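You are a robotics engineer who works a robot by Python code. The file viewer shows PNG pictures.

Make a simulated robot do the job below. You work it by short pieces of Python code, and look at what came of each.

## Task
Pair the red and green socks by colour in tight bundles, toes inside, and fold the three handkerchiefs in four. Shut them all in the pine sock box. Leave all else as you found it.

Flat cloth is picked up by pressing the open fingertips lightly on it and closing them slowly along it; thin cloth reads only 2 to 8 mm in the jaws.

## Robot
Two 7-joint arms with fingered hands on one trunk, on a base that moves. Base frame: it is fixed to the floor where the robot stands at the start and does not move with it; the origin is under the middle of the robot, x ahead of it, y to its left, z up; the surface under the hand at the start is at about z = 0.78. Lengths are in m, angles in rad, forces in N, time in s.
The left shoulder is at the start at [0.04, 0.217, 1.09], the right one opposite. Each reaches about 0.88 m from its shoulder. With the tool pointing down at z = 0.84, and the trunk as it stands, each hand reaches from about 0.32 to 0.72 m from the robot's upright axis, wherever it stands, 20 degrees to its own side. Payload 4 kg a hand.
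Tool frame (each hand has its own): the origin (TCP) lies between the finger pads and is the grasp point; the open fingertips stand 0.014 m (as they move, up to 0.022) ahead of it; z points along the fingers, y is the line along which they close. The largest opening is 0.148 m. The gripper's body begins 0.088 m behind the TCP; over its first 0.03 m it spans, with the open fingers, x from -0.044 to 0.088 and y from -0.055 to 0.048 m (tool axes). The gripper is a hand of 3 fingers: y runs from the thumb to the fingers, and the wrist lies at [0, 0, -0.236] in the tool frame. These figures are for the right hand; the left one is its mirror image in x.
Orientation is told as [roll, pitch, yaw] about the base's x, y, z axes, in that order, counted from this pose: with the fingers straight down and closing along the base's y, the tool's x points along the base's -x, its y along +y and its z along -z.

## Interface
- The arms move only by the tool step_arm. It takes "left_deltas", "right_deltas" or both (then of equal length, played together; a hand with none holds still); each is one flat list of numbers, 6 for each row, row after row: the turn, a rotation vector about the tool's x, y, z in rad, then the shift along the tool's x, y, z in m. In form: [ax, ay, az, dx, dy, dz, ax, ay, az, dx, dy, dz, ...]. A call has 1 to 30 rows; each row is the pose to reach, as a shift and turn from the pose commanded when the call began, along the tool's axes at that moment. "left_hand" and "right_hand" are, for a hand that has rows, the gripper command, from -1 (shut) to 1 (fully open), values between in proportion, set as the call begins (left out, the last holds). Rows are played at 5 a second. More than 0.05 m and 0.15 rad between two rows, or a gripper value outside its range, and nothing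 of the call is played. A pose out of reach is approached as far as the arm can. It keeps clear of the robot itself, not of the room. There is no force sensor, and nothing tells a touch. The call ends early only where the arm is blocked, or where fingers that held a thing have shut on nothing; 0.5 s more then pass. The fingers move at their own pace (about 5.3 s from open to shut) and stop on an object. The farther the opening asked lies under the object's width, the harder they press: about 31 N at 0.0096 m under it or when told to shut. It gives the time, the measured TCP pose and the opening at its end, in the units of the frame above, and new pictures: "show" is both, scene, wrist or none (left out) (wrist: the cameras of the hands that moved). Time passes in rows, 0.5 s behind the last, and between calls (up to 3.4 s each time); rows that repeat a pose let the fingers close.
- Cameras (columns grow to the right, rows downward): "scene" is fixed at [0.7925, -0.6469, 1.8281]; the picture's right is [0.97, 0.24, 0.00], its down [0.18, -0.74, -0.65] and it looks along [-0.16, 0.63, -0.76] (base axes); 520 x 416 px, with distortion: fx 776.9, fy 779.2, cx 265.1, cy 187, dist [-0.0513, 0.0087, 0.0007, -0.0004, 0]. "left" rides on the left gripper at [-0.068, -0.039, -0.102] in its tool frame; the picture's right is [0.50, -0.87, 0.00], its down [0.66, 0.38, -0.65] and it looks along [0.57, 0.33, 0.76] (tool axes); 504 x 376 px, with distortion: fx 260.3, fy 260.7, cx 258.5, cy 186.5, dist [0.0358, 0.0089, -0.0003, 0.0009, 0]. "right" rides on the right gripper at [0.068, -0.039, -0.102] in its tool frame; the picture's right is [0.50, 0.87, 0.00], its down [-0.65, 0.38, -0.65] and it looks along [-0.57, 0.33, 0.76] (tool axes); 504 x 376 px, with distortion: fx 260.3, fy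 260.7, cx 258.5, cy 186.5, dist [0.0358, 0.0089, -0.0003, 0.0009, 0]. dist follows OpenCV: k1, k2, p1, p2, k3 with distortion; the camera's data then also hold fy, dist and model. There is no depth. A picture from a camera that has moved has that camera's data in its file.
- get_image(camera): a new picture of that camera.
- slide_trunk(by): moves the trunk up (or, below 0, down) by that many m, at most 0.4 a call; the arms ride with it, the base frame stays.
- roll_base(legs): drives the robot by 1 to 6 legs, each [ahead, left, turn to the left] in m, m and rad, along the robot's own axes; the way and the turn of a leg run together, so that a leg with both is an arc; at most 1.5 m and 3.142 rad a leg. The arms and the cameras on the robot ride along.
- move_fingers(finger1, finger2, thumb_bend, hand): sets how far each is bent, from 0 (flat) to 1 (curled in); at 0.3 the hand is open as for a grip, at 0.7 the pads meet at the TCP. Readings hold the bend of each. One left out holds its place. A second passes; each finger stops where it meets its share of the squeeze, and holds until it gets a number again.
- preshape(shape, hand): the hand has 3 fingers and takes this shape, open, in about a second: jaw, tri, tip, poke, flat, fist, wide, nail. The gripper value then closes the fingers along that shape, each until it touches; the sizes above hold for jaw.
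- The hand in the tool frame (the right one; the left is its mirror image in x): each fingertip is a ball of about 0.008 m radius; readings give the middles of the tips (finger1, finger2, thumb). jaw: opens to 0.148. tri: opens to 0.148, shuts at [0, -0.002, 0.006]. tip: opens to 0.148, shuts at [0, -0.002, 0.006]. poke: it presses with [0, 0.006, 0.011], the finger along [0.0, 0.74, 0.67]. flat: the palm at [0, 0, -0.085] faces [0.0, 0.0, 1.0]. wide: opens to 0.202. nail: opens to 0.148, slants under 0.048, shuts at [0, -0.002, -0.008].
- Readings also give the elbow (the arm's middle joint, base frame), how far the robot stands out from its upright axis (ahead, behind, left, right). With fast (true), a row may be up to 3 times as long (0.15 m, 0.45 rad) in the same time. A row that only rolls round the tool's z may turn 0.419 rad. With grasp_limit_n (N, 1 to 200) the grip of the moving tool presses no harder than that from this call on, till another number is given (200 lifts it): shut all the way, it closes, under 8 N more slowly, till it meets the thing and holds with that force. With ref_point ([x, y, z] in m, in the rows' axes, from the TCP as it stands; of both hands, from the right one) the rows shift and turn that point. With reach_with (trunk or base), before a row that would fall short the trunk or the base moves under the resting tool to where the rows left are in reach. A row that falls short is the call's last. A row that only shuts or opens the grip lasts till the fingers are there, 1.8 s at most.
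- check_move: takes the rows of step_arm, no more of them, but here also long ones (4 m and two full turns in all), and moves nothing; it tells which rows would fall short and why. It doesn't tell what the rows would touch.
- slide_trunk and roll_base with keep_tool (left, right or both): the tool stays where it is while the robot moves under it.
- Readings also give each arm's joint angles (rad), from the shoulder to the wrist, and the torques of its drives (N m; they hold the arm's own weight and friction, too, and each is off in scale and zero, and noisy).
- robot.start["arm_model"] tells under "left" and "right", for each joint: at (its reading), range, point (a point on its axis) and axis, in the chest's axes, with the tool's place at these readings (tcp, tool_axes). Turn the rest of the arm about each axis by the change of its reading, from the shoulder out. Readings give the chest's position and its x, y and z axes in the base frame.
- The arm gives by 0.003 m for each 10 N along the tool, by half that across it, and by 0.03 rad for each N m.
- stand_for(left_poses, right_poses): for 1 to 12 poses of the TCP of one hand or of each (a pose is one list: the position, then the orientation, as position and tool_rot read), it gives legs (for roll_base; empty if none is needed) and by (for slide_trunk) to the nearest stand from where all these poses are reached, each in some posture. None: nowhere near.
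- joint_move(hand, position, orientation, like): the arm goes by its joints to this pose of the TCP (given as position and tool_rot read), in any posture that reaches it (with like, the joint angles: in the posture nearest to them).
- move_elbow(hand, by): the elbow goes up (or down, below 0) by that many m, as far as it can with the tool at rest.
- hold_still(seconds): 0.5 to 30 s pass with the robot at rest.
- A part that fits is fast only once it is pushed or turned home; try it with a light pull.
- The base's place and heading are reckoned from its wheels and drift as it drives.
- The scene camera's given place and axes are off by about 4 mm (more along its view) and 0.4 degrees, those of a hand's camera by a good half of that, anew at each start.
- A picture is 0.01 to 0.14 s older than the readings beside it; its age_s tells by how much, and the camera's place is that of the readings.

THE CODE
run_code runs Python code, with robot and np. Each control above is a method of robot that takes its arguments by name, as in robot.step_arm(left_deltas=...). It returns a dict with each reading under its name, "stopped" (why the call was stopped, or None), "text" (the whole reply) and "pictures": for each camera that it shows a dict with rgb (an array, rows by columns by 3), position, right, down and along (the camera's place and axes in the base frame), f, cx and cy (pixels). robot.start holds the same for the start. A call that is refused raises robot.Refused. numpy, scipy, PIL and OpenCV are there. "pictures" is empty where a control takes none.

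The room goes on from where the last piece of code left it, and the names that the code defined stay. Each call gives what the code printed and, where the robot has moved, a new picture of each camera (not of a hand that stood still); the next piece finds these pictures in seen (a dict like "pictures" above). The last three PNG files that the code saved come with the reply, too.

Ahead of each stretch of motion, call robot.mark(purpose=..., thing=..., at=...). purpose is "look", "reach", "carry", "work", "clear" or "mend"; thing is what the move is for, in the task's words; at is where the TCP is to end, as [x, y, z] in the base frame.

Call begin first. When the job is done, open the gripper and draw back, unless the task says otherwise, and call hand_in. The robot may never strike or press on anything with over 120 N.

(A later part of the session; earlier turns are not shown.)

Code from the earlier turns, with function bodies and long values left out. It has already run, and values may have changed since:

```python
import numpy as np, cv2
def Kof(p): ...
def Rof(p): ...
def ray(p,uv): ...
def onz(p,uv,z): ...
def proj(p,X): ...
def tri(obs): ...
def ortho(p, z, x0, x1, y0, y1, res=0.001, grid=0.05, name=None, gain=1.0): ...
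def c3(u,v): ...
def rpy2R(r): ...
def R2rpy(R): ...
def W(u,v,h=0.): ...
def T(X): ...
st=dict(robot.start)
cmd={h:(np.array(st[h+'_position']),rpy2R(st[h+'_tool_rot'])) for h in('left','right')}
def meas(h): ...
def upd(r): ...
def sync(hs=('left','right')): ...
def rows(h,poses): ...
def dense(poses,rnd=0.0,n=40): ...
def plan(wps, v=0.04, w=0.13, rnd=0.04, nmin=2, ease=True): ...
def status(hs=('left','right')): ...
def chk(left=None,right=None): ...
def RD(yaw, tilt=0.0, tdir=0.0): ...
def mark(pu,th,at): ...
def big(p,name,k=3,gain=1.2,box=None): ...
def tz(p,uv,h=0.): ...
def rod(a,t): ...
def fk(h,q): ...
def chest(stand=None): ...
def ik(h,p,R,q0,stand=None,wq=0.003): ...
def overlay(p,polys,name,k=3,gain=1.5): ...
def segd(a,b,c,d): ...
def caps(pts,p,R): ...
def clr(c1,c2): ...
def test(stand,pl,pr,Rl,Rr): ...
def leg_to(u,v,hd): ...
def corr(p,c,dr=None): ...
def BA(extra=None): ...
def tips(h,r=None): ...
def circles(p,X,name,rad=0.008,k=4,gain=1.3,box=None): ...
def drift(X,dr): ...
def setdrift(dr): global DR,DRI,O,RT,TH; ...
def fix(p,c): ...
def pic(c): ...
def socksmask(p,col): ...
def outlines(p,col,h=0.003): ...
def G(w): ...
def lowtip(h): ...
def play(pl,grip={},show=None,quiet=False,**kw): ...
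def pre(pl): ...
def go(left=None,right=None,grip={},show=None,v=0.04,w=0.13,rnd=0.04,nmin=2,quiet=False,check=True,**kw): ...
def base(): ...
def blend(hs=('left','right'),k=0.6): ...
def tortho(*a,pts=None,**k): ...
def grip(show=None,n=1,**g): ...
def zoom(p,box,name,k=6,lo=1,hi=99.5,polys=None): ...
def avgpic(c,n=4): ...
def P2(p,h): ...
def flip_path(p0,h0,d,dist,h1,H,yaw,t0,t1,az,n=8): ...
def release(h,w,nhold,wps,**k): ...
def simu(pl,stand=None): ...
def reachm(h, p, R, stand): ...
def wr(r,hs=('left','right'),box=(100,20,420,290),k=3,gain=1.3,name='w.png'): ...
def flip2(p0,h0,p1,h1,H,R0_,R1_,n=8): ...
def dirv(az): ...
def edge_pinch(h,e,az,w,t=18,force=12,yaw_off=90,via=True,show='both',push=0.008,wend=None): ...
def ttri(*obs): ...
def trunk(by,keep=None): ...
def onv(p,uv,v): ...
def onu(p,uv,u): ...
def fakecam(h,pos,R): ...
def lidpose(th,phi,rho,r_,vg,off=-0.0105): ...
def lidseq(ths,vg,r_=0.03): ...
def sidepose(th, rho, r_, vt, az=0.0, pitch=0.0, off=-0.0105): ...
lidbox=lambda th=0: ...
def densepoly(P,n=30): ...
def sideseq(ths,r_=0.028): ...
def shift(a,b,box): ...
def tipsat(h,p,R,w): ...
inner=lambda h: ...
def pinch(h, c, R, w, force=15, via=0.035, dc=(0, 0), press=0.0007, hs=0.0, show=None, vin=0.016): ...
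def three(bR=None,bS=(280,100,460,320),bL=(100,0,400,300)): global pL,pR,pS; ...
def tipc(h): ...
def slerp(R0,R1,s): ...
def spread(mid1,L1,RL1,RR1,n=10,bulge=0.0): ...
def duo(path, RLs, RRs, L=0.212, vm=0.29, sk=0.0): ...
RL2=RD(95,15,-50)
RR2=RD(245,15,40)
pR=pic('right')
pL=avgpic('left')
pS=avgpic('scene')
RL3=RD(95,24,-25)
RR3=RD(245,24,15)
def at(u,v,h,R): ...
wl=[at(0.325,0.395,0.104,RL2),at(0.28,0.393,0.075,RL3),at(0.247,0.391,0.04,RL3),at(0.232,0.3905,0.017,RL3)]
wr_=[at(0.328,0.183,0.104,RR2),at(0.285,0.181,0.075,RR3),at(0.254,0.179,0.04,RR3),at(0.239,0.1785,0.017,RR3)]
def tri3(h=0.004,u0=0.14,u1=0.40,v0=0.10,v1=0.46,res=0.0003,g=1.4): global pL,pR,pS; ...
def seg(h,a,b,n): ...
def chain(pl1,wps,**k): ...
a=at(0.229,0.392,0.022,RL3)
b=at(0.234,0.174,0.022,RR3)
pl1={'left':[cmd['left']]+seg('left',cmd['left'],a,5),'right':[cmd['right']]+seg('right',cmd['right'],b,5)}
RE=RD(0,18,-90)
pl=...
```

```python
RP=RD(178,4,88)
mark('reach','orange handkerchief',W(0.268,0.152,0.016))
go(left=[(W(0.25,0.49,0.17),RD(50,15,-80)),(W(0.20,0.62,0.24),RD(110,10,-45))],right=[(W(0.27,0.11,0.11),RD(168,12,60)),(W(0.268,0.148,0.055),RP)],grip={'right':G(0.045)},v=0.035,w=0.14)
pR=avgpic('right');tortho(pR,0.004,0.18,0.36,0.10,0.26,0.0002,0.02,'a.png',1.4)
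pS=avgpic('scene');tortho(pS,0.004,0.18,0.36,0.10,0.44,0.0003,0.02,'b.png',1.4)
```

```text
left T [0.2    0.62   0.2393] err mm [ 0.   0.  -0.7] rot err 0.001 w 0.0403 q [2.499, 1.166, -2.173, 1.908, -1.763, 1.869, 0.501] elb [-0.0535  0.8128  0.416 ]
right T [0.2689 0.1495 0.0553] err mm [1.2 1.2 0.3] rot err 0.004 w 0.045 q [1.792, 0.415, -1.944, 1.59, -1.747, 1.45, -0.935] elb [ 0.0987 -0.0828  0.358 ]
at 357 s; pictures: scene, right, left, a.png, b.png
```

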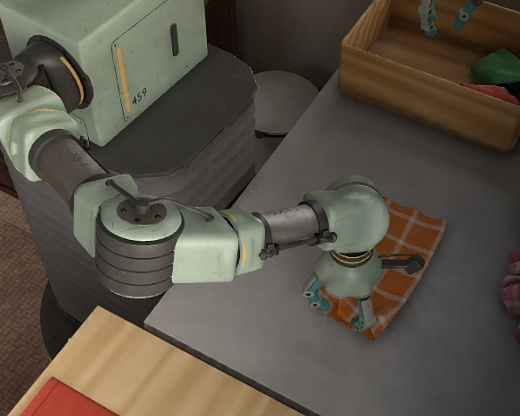

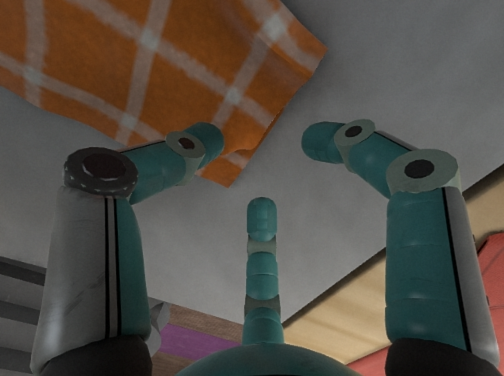

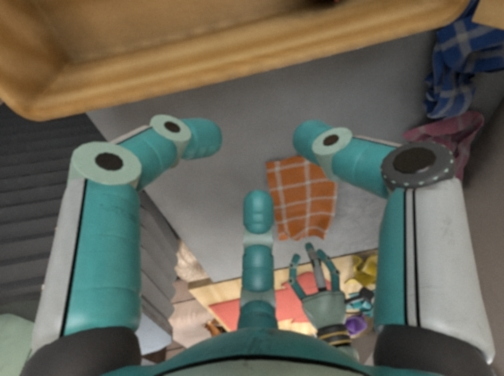

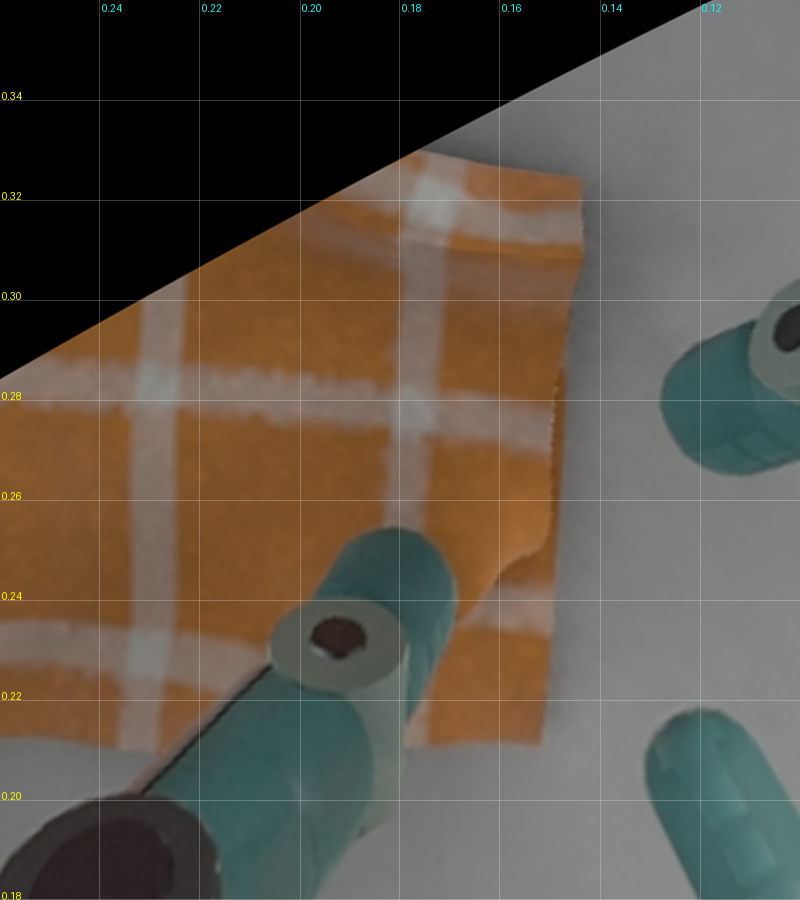

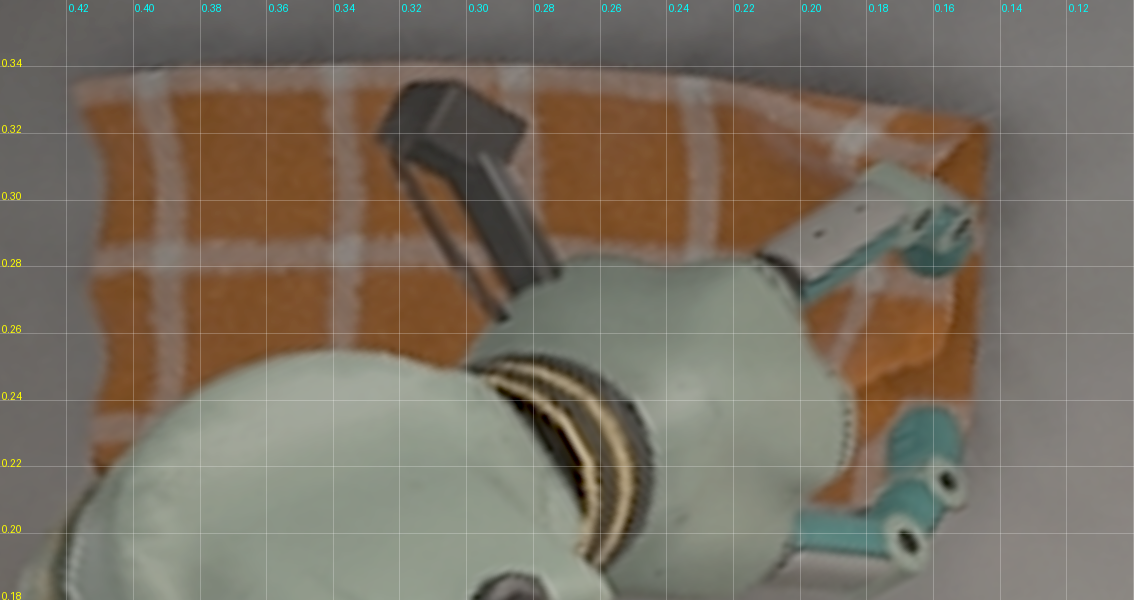

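```python
RP=RD(182,4,92)
pinch('right',(0.274,0.1535),RP,0.045,force=15,via=0,dc=(0,0.014),press=0.001)
pR=avgpic('right');zoom(pR,(100,0,420,260),'a.png',k=3)
mark('work','orange handkerchief',W(0.279,0.39,0.02))
go(right=[at(0.274,0.172,0.04,RD(182,0,0)),at(0.275,0.205,0.078,RD(182,10,-70))],v=0.016,rnd=0.02)
pR=avgpic('right');zoom(pR,(100,0,420,260),'b.png',k=3)
pS=avgpic('scene');zoom(pS,(280,180,460,350),'c.png',k=6)
```

```text
right T [0.2752 0.1543 0.0173] err mm [1.5 0.9 1.1] rot err 0.005 w 0.045 q [1.721, 0.382, -1.962, 1.534, -1.768, 1.403, -1.002] elb [ 0.1073 -0.0731  0.334 ]
[0.0017 0.0024 0.006 ]
right T [0.2749 0.1682 0.018 ] err mm [1.1 0.8 2.5] rot err 0.003 w 0.0 q [1.719, 0.354, -1.955, 1.529, -1.772, 1.401, -0.977] elb [ 0.1116 -0.0625  0.333 ]
[[0.0085, 0.0044, 0.0066], [-0.0081, 0.0068, 0.0076], [-0.0006, -0.0072, 0.0065]] [0.0031 0.0019 0.004 ]
right T [0.2753 0.2071 0.0841] err mm [1.  0.9 0.2] rot err 0.002 w 0.0 q [1.897, 0.131, -2.016, 1.487, -1.799, 1.604, -0.913] elb [0.1183 0.0164 0.398 ]
at 363 s; pictures: scene, right, a.png, b.png, c.png
```

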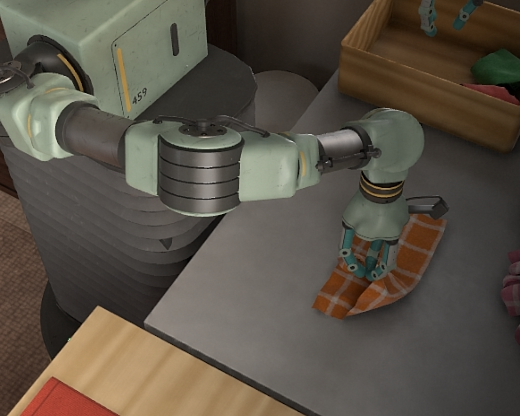

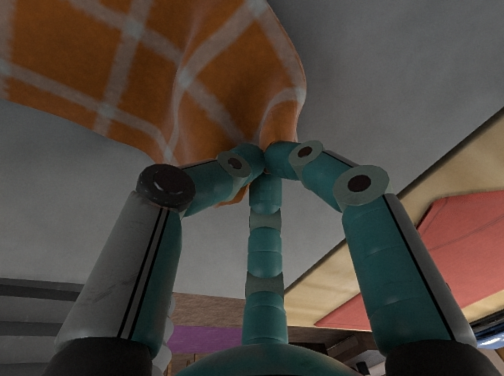

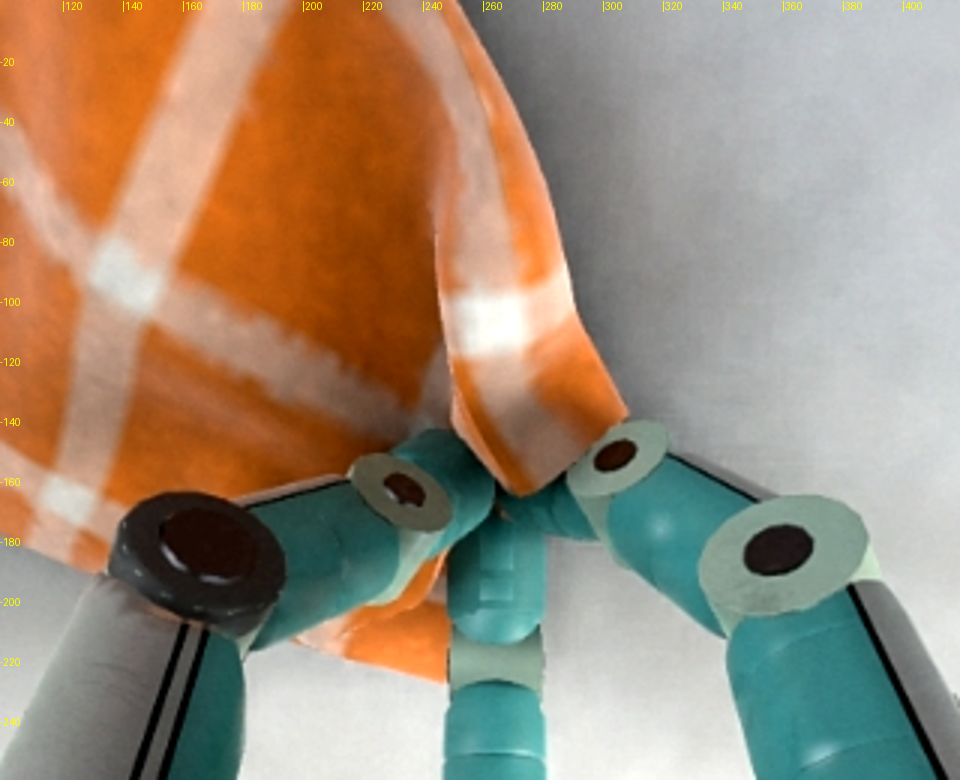

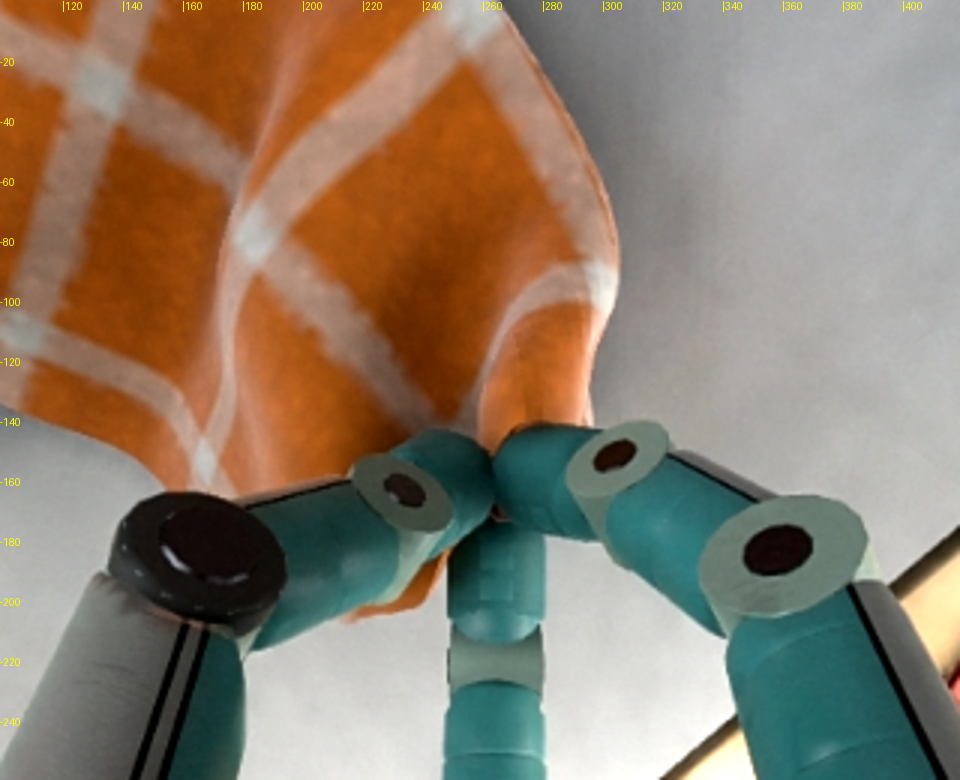

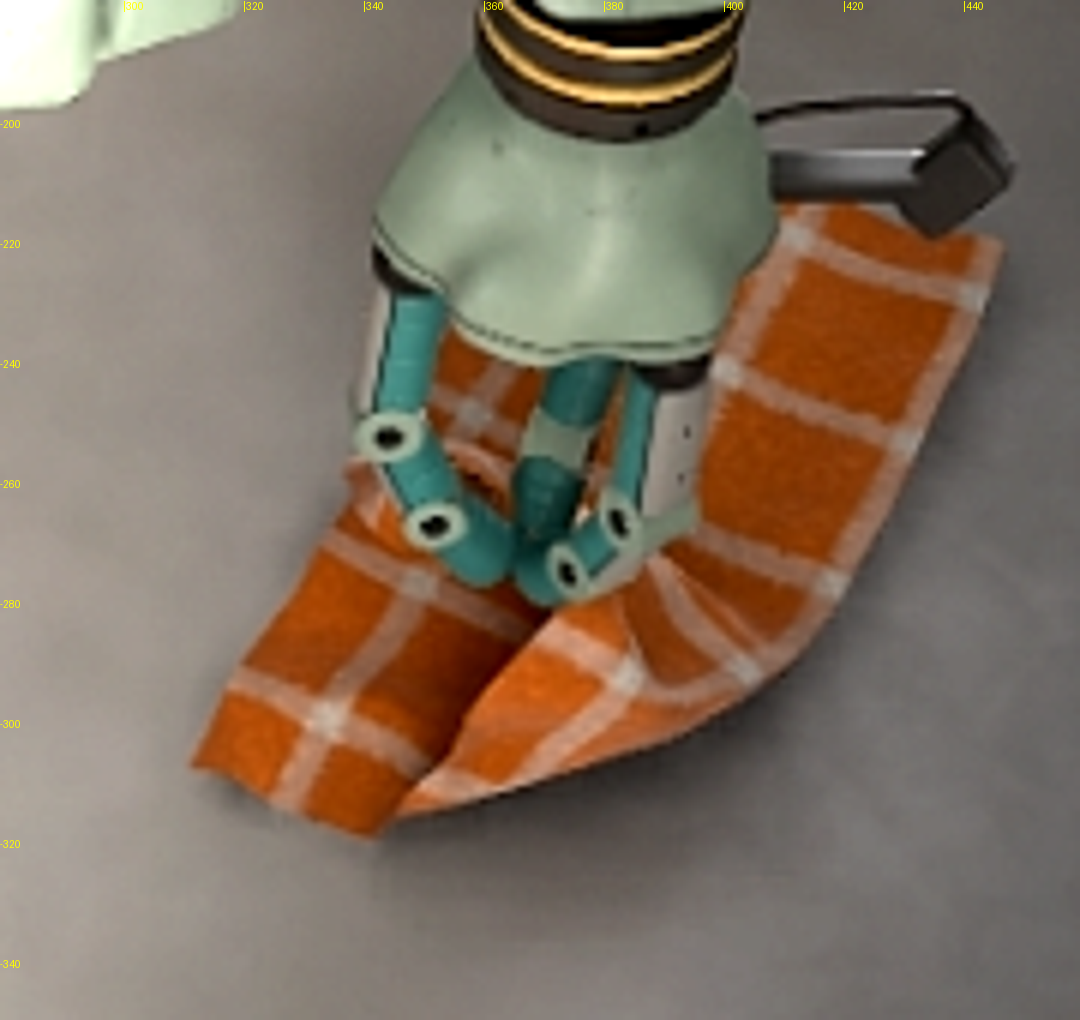

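```python
RF=RD(182,38,-65)
wp=[at(0.279,0.265,0.108,RD(182,20,-70)),at(0.283,0.33,0.092,RD(182,30,-68)),at(0.285,0.378,0.05,RF),at(0.285,0.393,0.023,RF)]
go(right=wp,v=0.025,rnd=0.025)
print(lowtip('right'))
pR=avgpic('right');zoom(pR,(100,0,504,300),'a.png',k=3)
pL=avgpic('left');zoom(pL,(200,110,380,290),'b.png',k=6)
pS=avgpic('scene');zoom(pS,(300,160,480,330),'c.png',k=6)
```

```text
right hand would fall short: row 8, 9, 10, 11, 12 (row 8: joint 2 at its end (1 is at the shoulder); short by 0.008 m and 0.017 rad; no clear posture reaches the last pose from here; it does with the base 0.071 m ahead and 0.071 to the left; it does with the tool turned by [0.506, -0.087, 0.122] rad about the base axes; with reach_with the robot looks for a place from which the rows are in reach)
Traceback (most recent call last):
  File "code114", line 3, in <module>
    go(right=wp,v=0.025,rnd=0.025)
    ~~^^^^^^^^^^^^^^^^^^^^^^^^^^^^
  File "code15", line 34, in go
    if check and not pre(pl): raise RuntimeError('not in reach; nothing moved')
                              ^^^^^^^^^^^^^^^^^^^^^^^^^^^^^^^^^^^^^^^^^^^^^^^^^
RuntimeError: not in reach; nothing moved
at 363 s; pictures: scene
```

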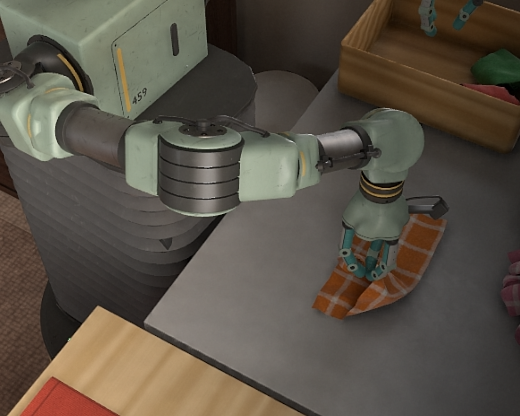

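```python
status()
qR=np.array(st['right_joint angles'])
for t,td in[(0,0),(10,-60),(15,-45),(20,-45),(25,-35),(20,-20),(30,-20),(15,-70)]:
    p_,R_=at(0.285,0.393,0.021,RD(182,t,td));q,e,pts=ik('right',p_,R_,qR);print(t,td,round(reachm('right',p_,R_,None),3),round(e,4),np.round(q,2))
```

```text
left T [0.2004 0.6203 0.2395] err mm [ 0.4  0.1 -0.5] rot err 0.001 w 0.0403 q [2.499, 1.164, -2.173, 1.906, -1.761, 1.869, 0.501] elb [-0.0535  0.8128  0.416 ]
right T [0.2753 0.2071 0.0841] err mm [1.  0.9 0.2] rot err 0.002 w 0.0 q [1.897, 0.131, -2.016, 1.487, -1.799, 1.604, -0.913] elb [0.1183 0.0164 0.398 ]
0 0 0.016 0.0001 [ 1.67 -0.3  -1.93  0.87 -1.71  1.6  -1.05]
10 -60 -0.017 0.0007 [ 1.6  -0.36 -1.8   0.85 -2.11  1.82 -1.06]
15 -45 -0.009 0.0003 [ 1.66 -0.36 -1.89  0.96 -2.07  1.73 -0.9 ]
20 -45 -0.021 0.0013 [ 1.55 -0.36 -1.72  0.99 -2.45  1.95 -0.97]
25 -35 -0.008 0.0003 [ 1.65 -0.36 -1.89  1.11 -2.3   1.78 -0.74]
20 -20 0.028 0.0 [ 1.75 -0.3  -2.01  1.22 -2.01  1.48 -0.58]
30 -20 0.021 0.0001 [ 1.77 -0.34 -2.05  1.32 -2.19  1.51 -0.39]
15 -70 -0.055 0.0115 [ 1.5  -0.36 -1.6   0.86 -2.5   2.06 -1.16]
at 363 s; pictures: none, as the robot has not moved
```

```python
RF=RD(182,14,-42)
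wp=[at(0.279,0.265,0.108,RD(182,18,-65)),at(0.283,0.33,0.092,RD(182,20,-55)),at(0.285,0.378,0.05,RF),at(0.285,0.393,0.022,RF)]
mark('work','orange handkerchief',wp[-1][0])
go(right=wp,v=0.025,rnd=0.025)
print(lowtip('right'))
pR=avgpic('right');zoom(pR,(100,0,504,300),'a.png',k=3)
pL=avgpic('left');zoom(pL,(200,110,380,290),'b.png',k=6)
pS=avgpic('scene');zoom(pS,(300,160,480,330),'c.png',k=6)
```

```text
right T [0.2849 0.3952 0.0277] err mm [ 1.2  0.9 -0.1] rot err 0.003 w 0.0 q [1.737, -0.37, -2.032, 1.004, -1.848, 1.576, -0.819] elb [0.1107 0.1962 0.334 ]
[0.0155 0.0121 0.0121]
at 366 s; pictures: scene, right, a.png, b.png, c.png
```

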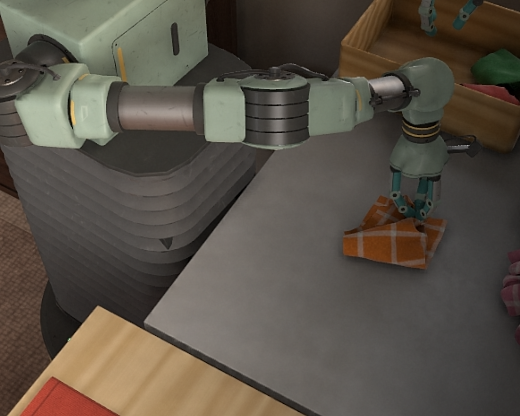

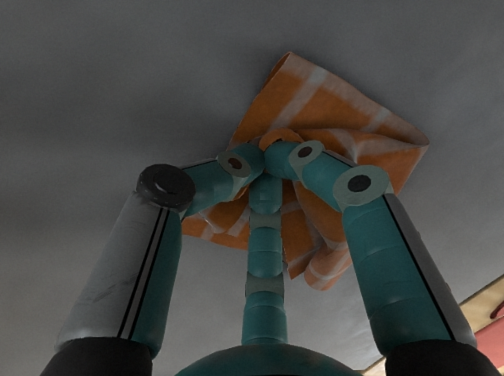

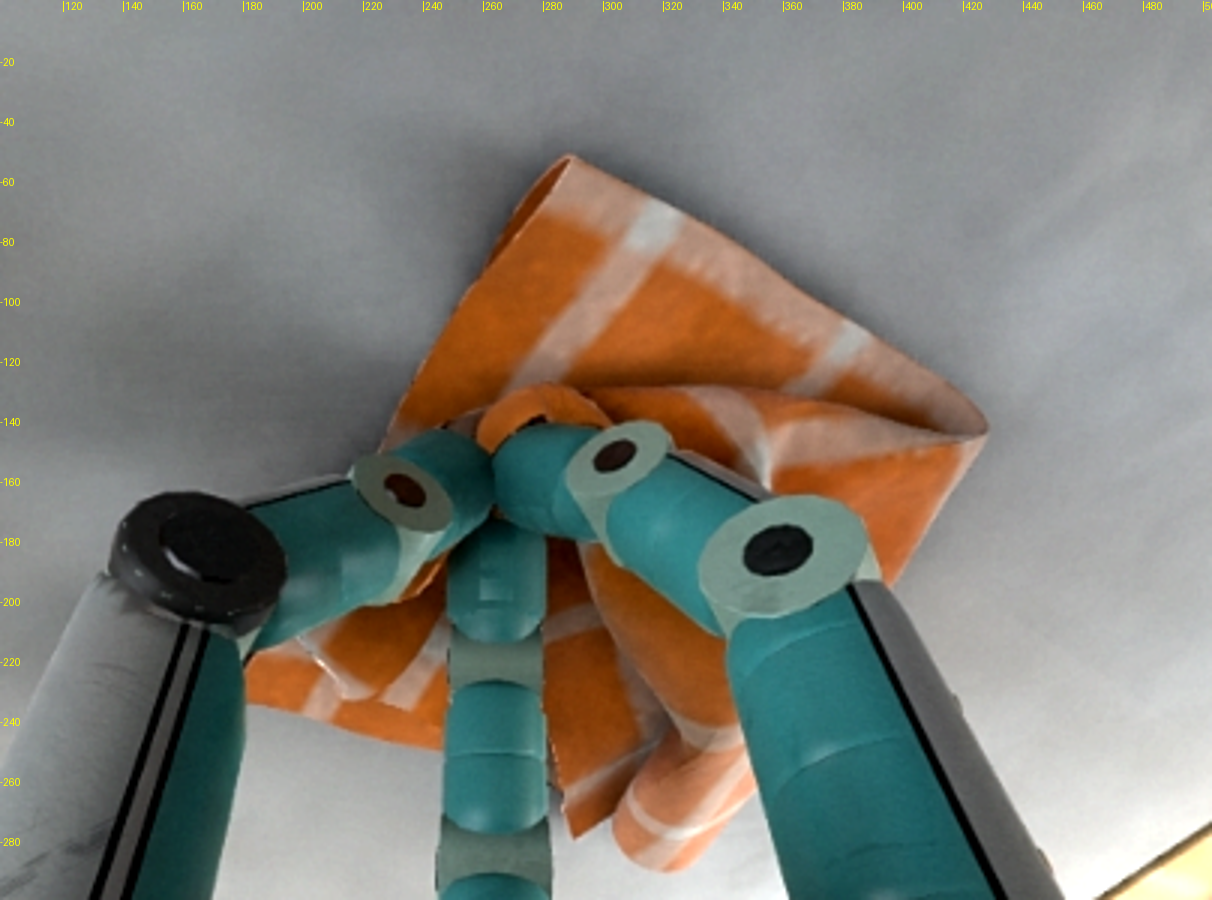

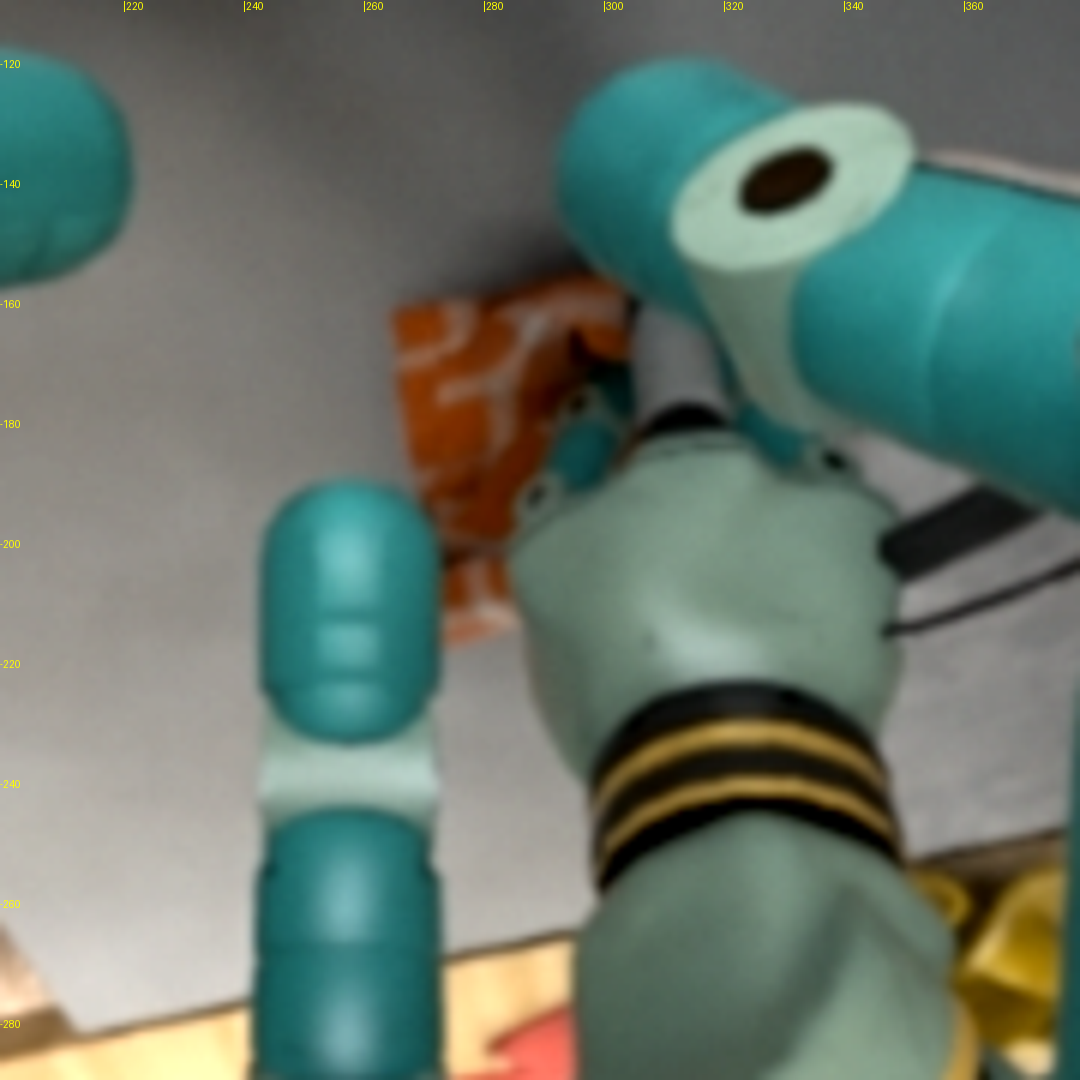

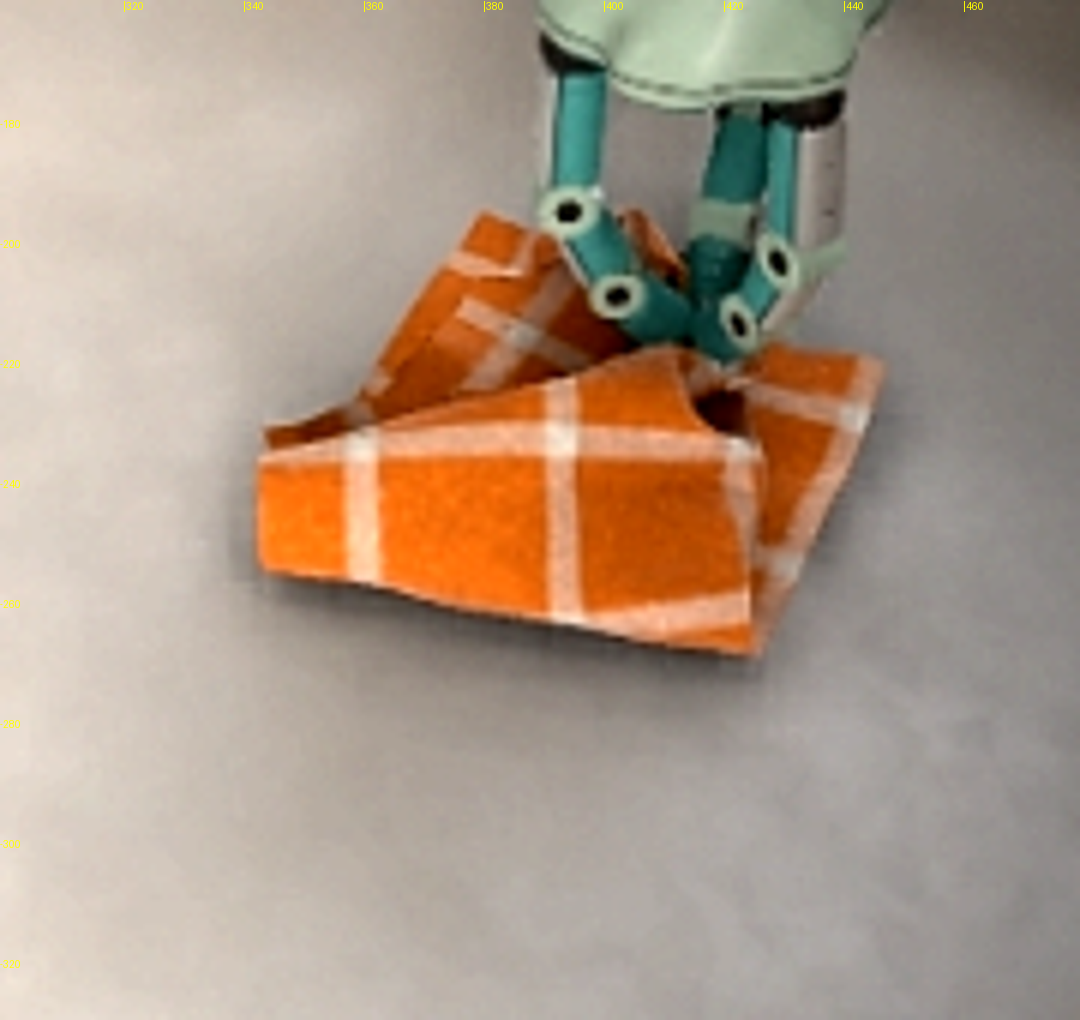

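```python
tortho(pS,0.008,0.17,0.37,0.25,0.45,0.0002,0.02,'a.png',1.3);tortho(pR,0.008,0.17,0.37,0.25,0.45,0.0002,0.02,'b.png',1.3)
print('corner?');ttri((pR,(290,278.5)),(pS,(343,230.5)))
print('lobe');ttri((pR,(322,289)),(pS,(342,245)))
print('crossA');ttri((pR,(326,277)),(pS,(359.5,232)))
print('crossB');ttri((pR,(337,245)),(pS,(392.5,232)))
print('centre');ttri((pR,(428,143)),(pS,(426,268)))
```

```text
corner?
[0.1931 0.3048 0.0083] [array([-1.1,  1.6]), array([0.5, 0.8])]
lobe
[0.2021 0.2749 0.0157] [array([ 2.1, -3.3]), array([-1.2, -1.7])]
crossA
[0.2239 0.3007 0.0287] [array([-1.3,  2.1]), array([0.7, 0.9])]
crossB
[0.2665 0.3265 0.0345] [array([ 3.9, -5.8]), array([-1.8, -1.9])]
centre
[0.3408 0.3006 0.0127] [array([ 2.5, -3.2]), array([-1.3, -0.5])]
at 366 s; pictures: a.png, b.png
```

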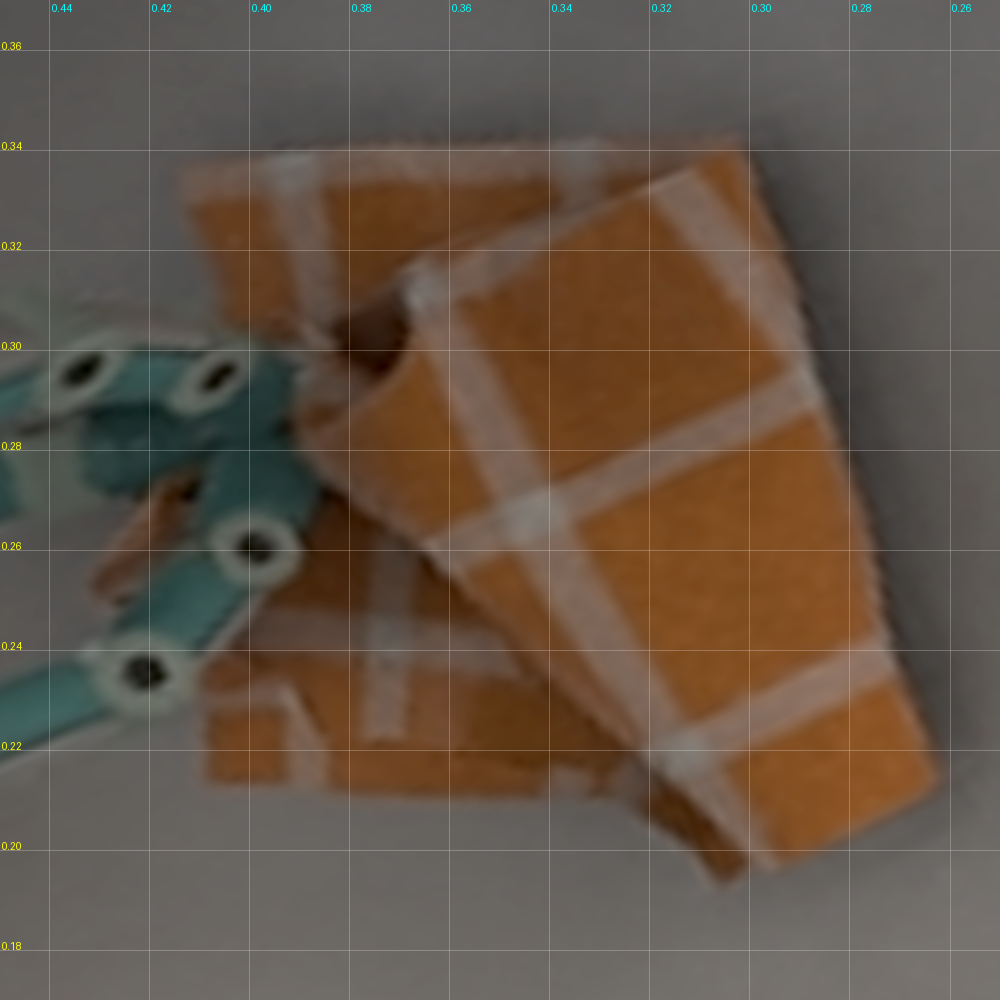

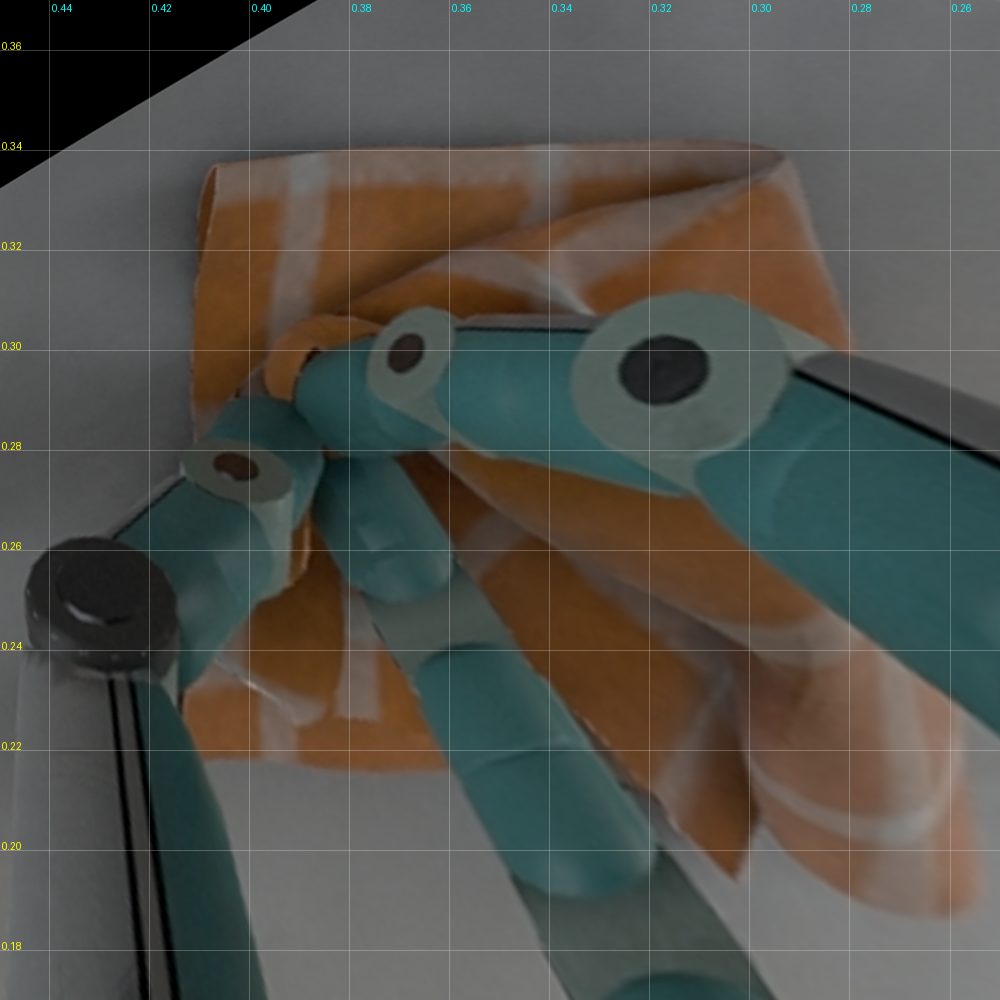

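```python
RB=RD(182,10,90)
wp=[at(0.288,0.375,0.055,RF),at(0.288,0.325,0.085,RD(182,12,-50)),at(0.288,0.265,0.092,RD(182,0,0)),at(0.288,0.205,0.068,RB),at(0.288,0.166,0.03,RB),at(0.287,0.158,0.016,RB)]
mark('mend','orange handkerchief',wp[-1][0])
go(right=wp,v=0.024,rnd=0.02)
print(lowtip('right'))
pR=avgpic('right');zoom(pR,(0,0,504,300),'a.png',k=3)
pL=avgpic('left');zoom(pL,(220,130,380,270),'b.png',k=6)
pS=avgpic('scene');zoom(pS,(280,180,460,350),'c.png',k=6)
```

```text
right T [0.2873 0.1583 0.0217] err mm [ 0.6  1.2 -0.2] rot err 0.002 w 0.0 q [1.686, 0.421, -1.902, 1.496, -1.721, 1.361, -1.072] elb [ 0.1036 -0.0855  0.322 ]
[0.0065 0.005  0.0085]
at 370 s; pictures: scene, right, a.png, b.png, c.png
```

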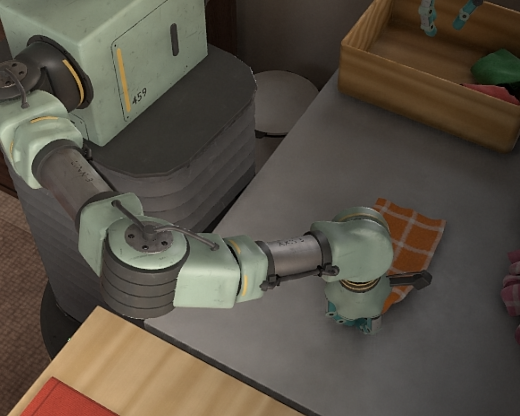

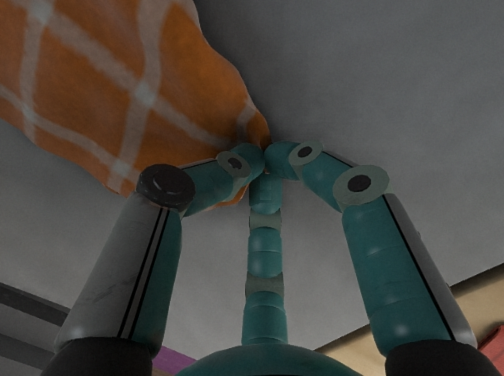

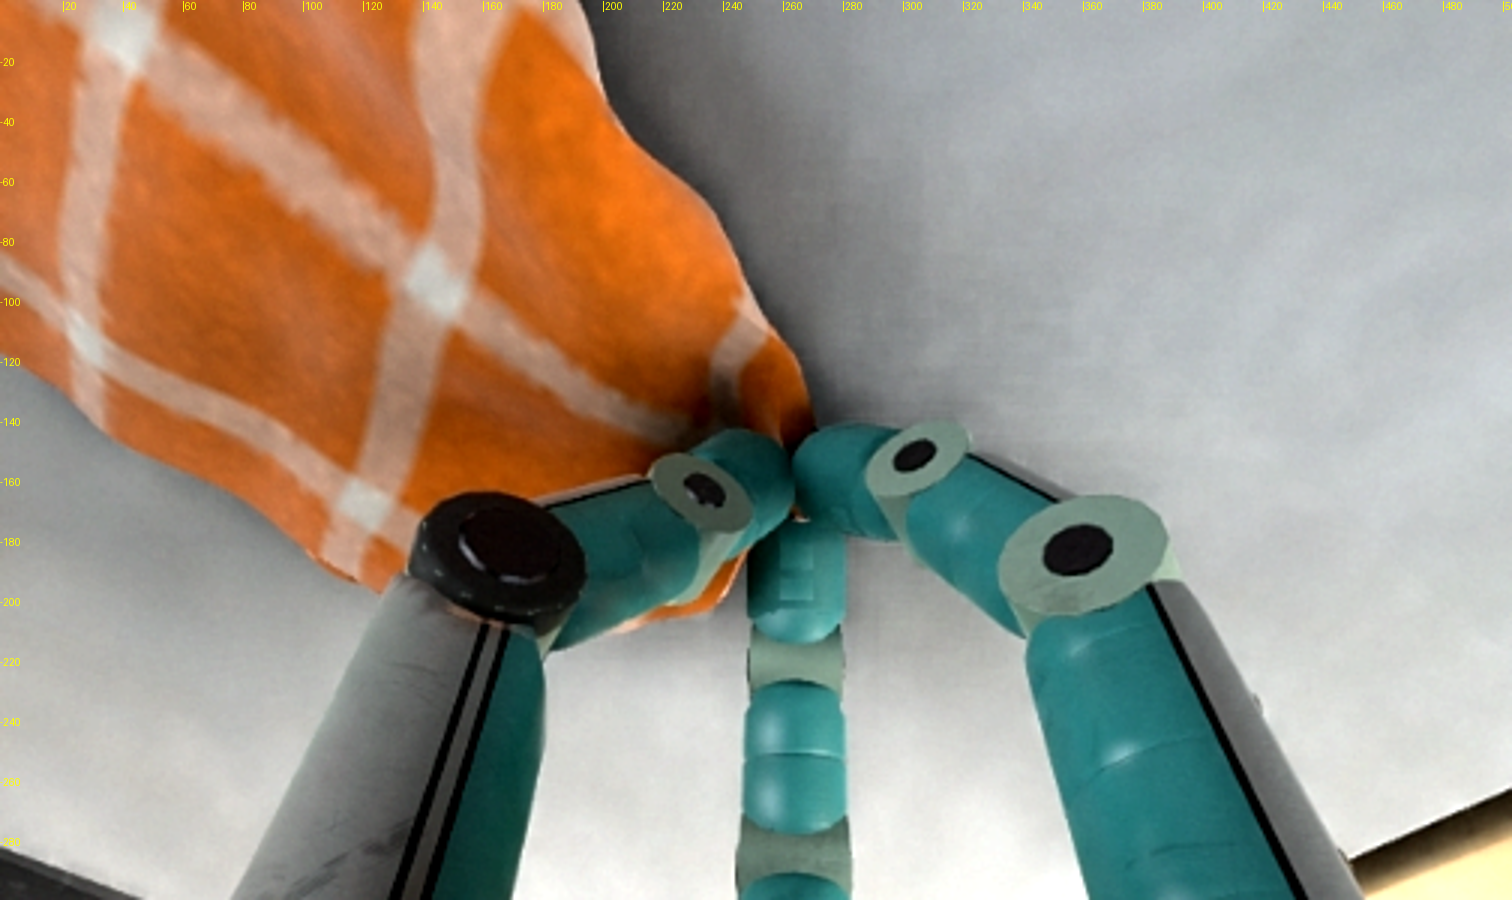

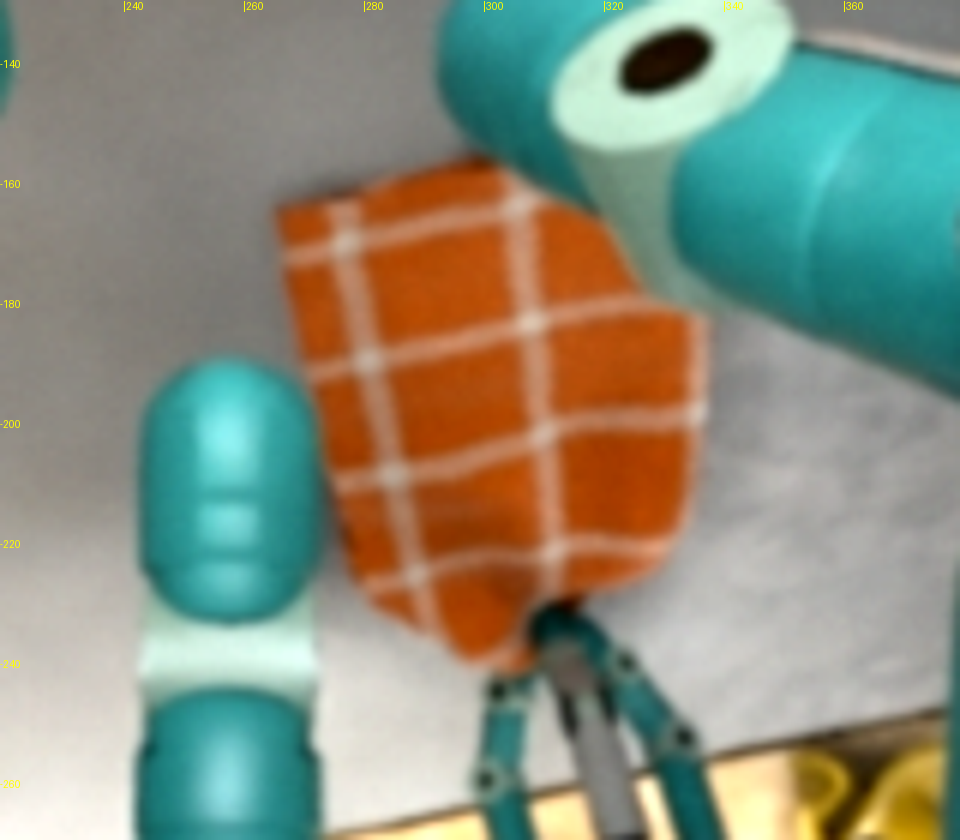

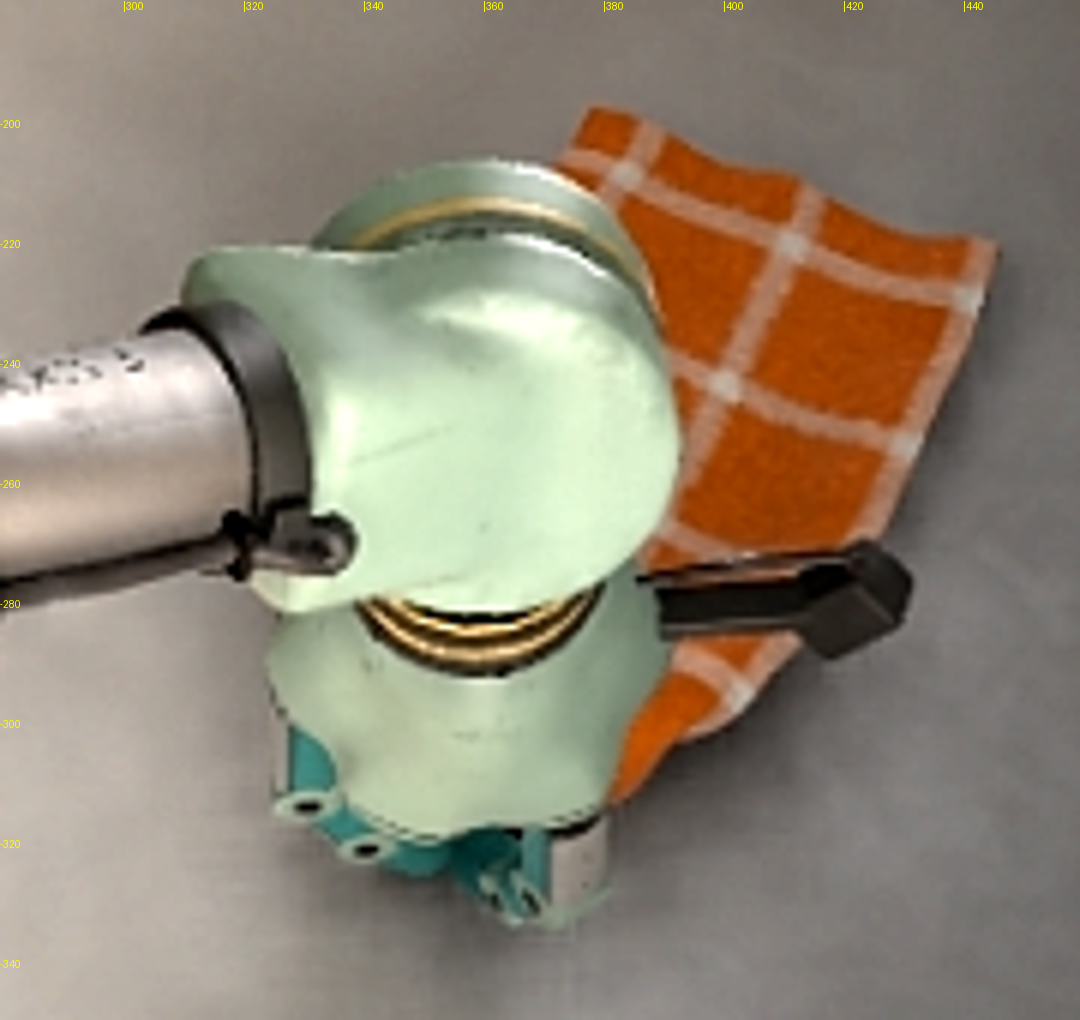

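```python
mark('clear','orange handkerchief',W(0.33,0.03,0.17))
pl1={'right':[cmd['right']]+seg('right',cmd['right'],at(0.293,0.155,0.019,RB),7),'left':[cmd['left']]*8}
RC=RD(90,0,0)
pl=chain(pl1,{'right':[at(0.295,0.14,0.06,RB),at(0.33,0.03,0.17,RD(130,25,35))],'left':[at(0.27,0.46,0.2,RD(100,8,-45)),at(0.325,0.285,0.085,RC)]},v=0.035,w=0.12,rnd=0.03)
assert pre(pl);simu(pl)
```

```text
[(0, 0, 303), (0, 0, 303), (0, 0, 303), (0, 0, 303), (0, 0, 303), (0, 0, 303), (0, 0, 303), (0, 0, 303), (0, 0, 303), (0, 0, 303), (0, 0, 303), (0, 0, 303), (0, 0, 292), (0, 0, 262), (0, 0, 247), (0, 0, 234), (0, 0, 221), (0, 0, 209), (0, 0, 198), (0, 0, 190), (0, 0, 181), (0, 0, 173), (0, 0, 170)]
{'left': array([ 1.8627,  0.1688, -2.0149,  1.2325, -1.6191,  1.5678,  0.5643]), 'right': array([ 1.9013,  0.7766, -1.7842,  1.6031, -1.7711,  1.36  , -0.3514])}
at 370 s; pictures: scene
```

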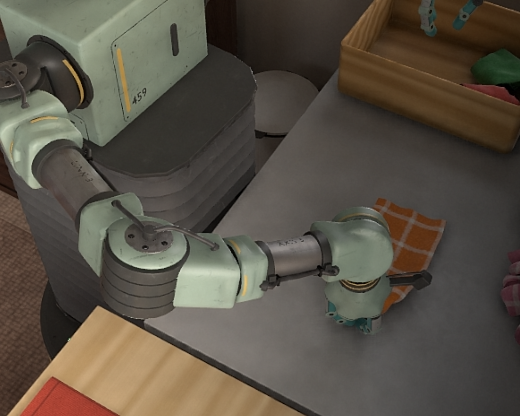

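```python
mark('clear','orange handkerchief',W(0.19,0.02,0.16))
pl=chain(pl1,{'right':[at(0.292,0.14,0.06,RB),at(0.19,0.02,0.16,RD(120,15,50))],'left':[at(0.27,0.46,0.2,RD(100,8,-45)),at(0.325,0.285,0.085,RC)]},v=0.035,w=0.12,rnd=0.03)
assert pre(pl)
play(pl,grip={'right':G(0.05),'left':G(0.026)})
tri3(v0=0.11,v1=0.45,u0=0.17,u1=0.38)
```

```text
right T [0.1898 0.0202 0.1649] err mm [ 1.1  1.1 -0.9] rot err 0.003 w 0.0505 q [2.002, 0.967, -1.812, 2.03, -1.785, 1.555, -0.028] elb [-0.0401 -0.2346  0.382 ]
left T [0.325  0.2857 0.0909] err mm [ 0.2  0.7 -0.1] rot err 0.006 w 0.0265 q [1.866, 0.187, -2.011, 1.278, -1.63, 1.546, 0.602] elb [0.1607 0.5099 0.385 ]
at 377 s; pictures: scene, right, left, a.png, b.png, c.png
```

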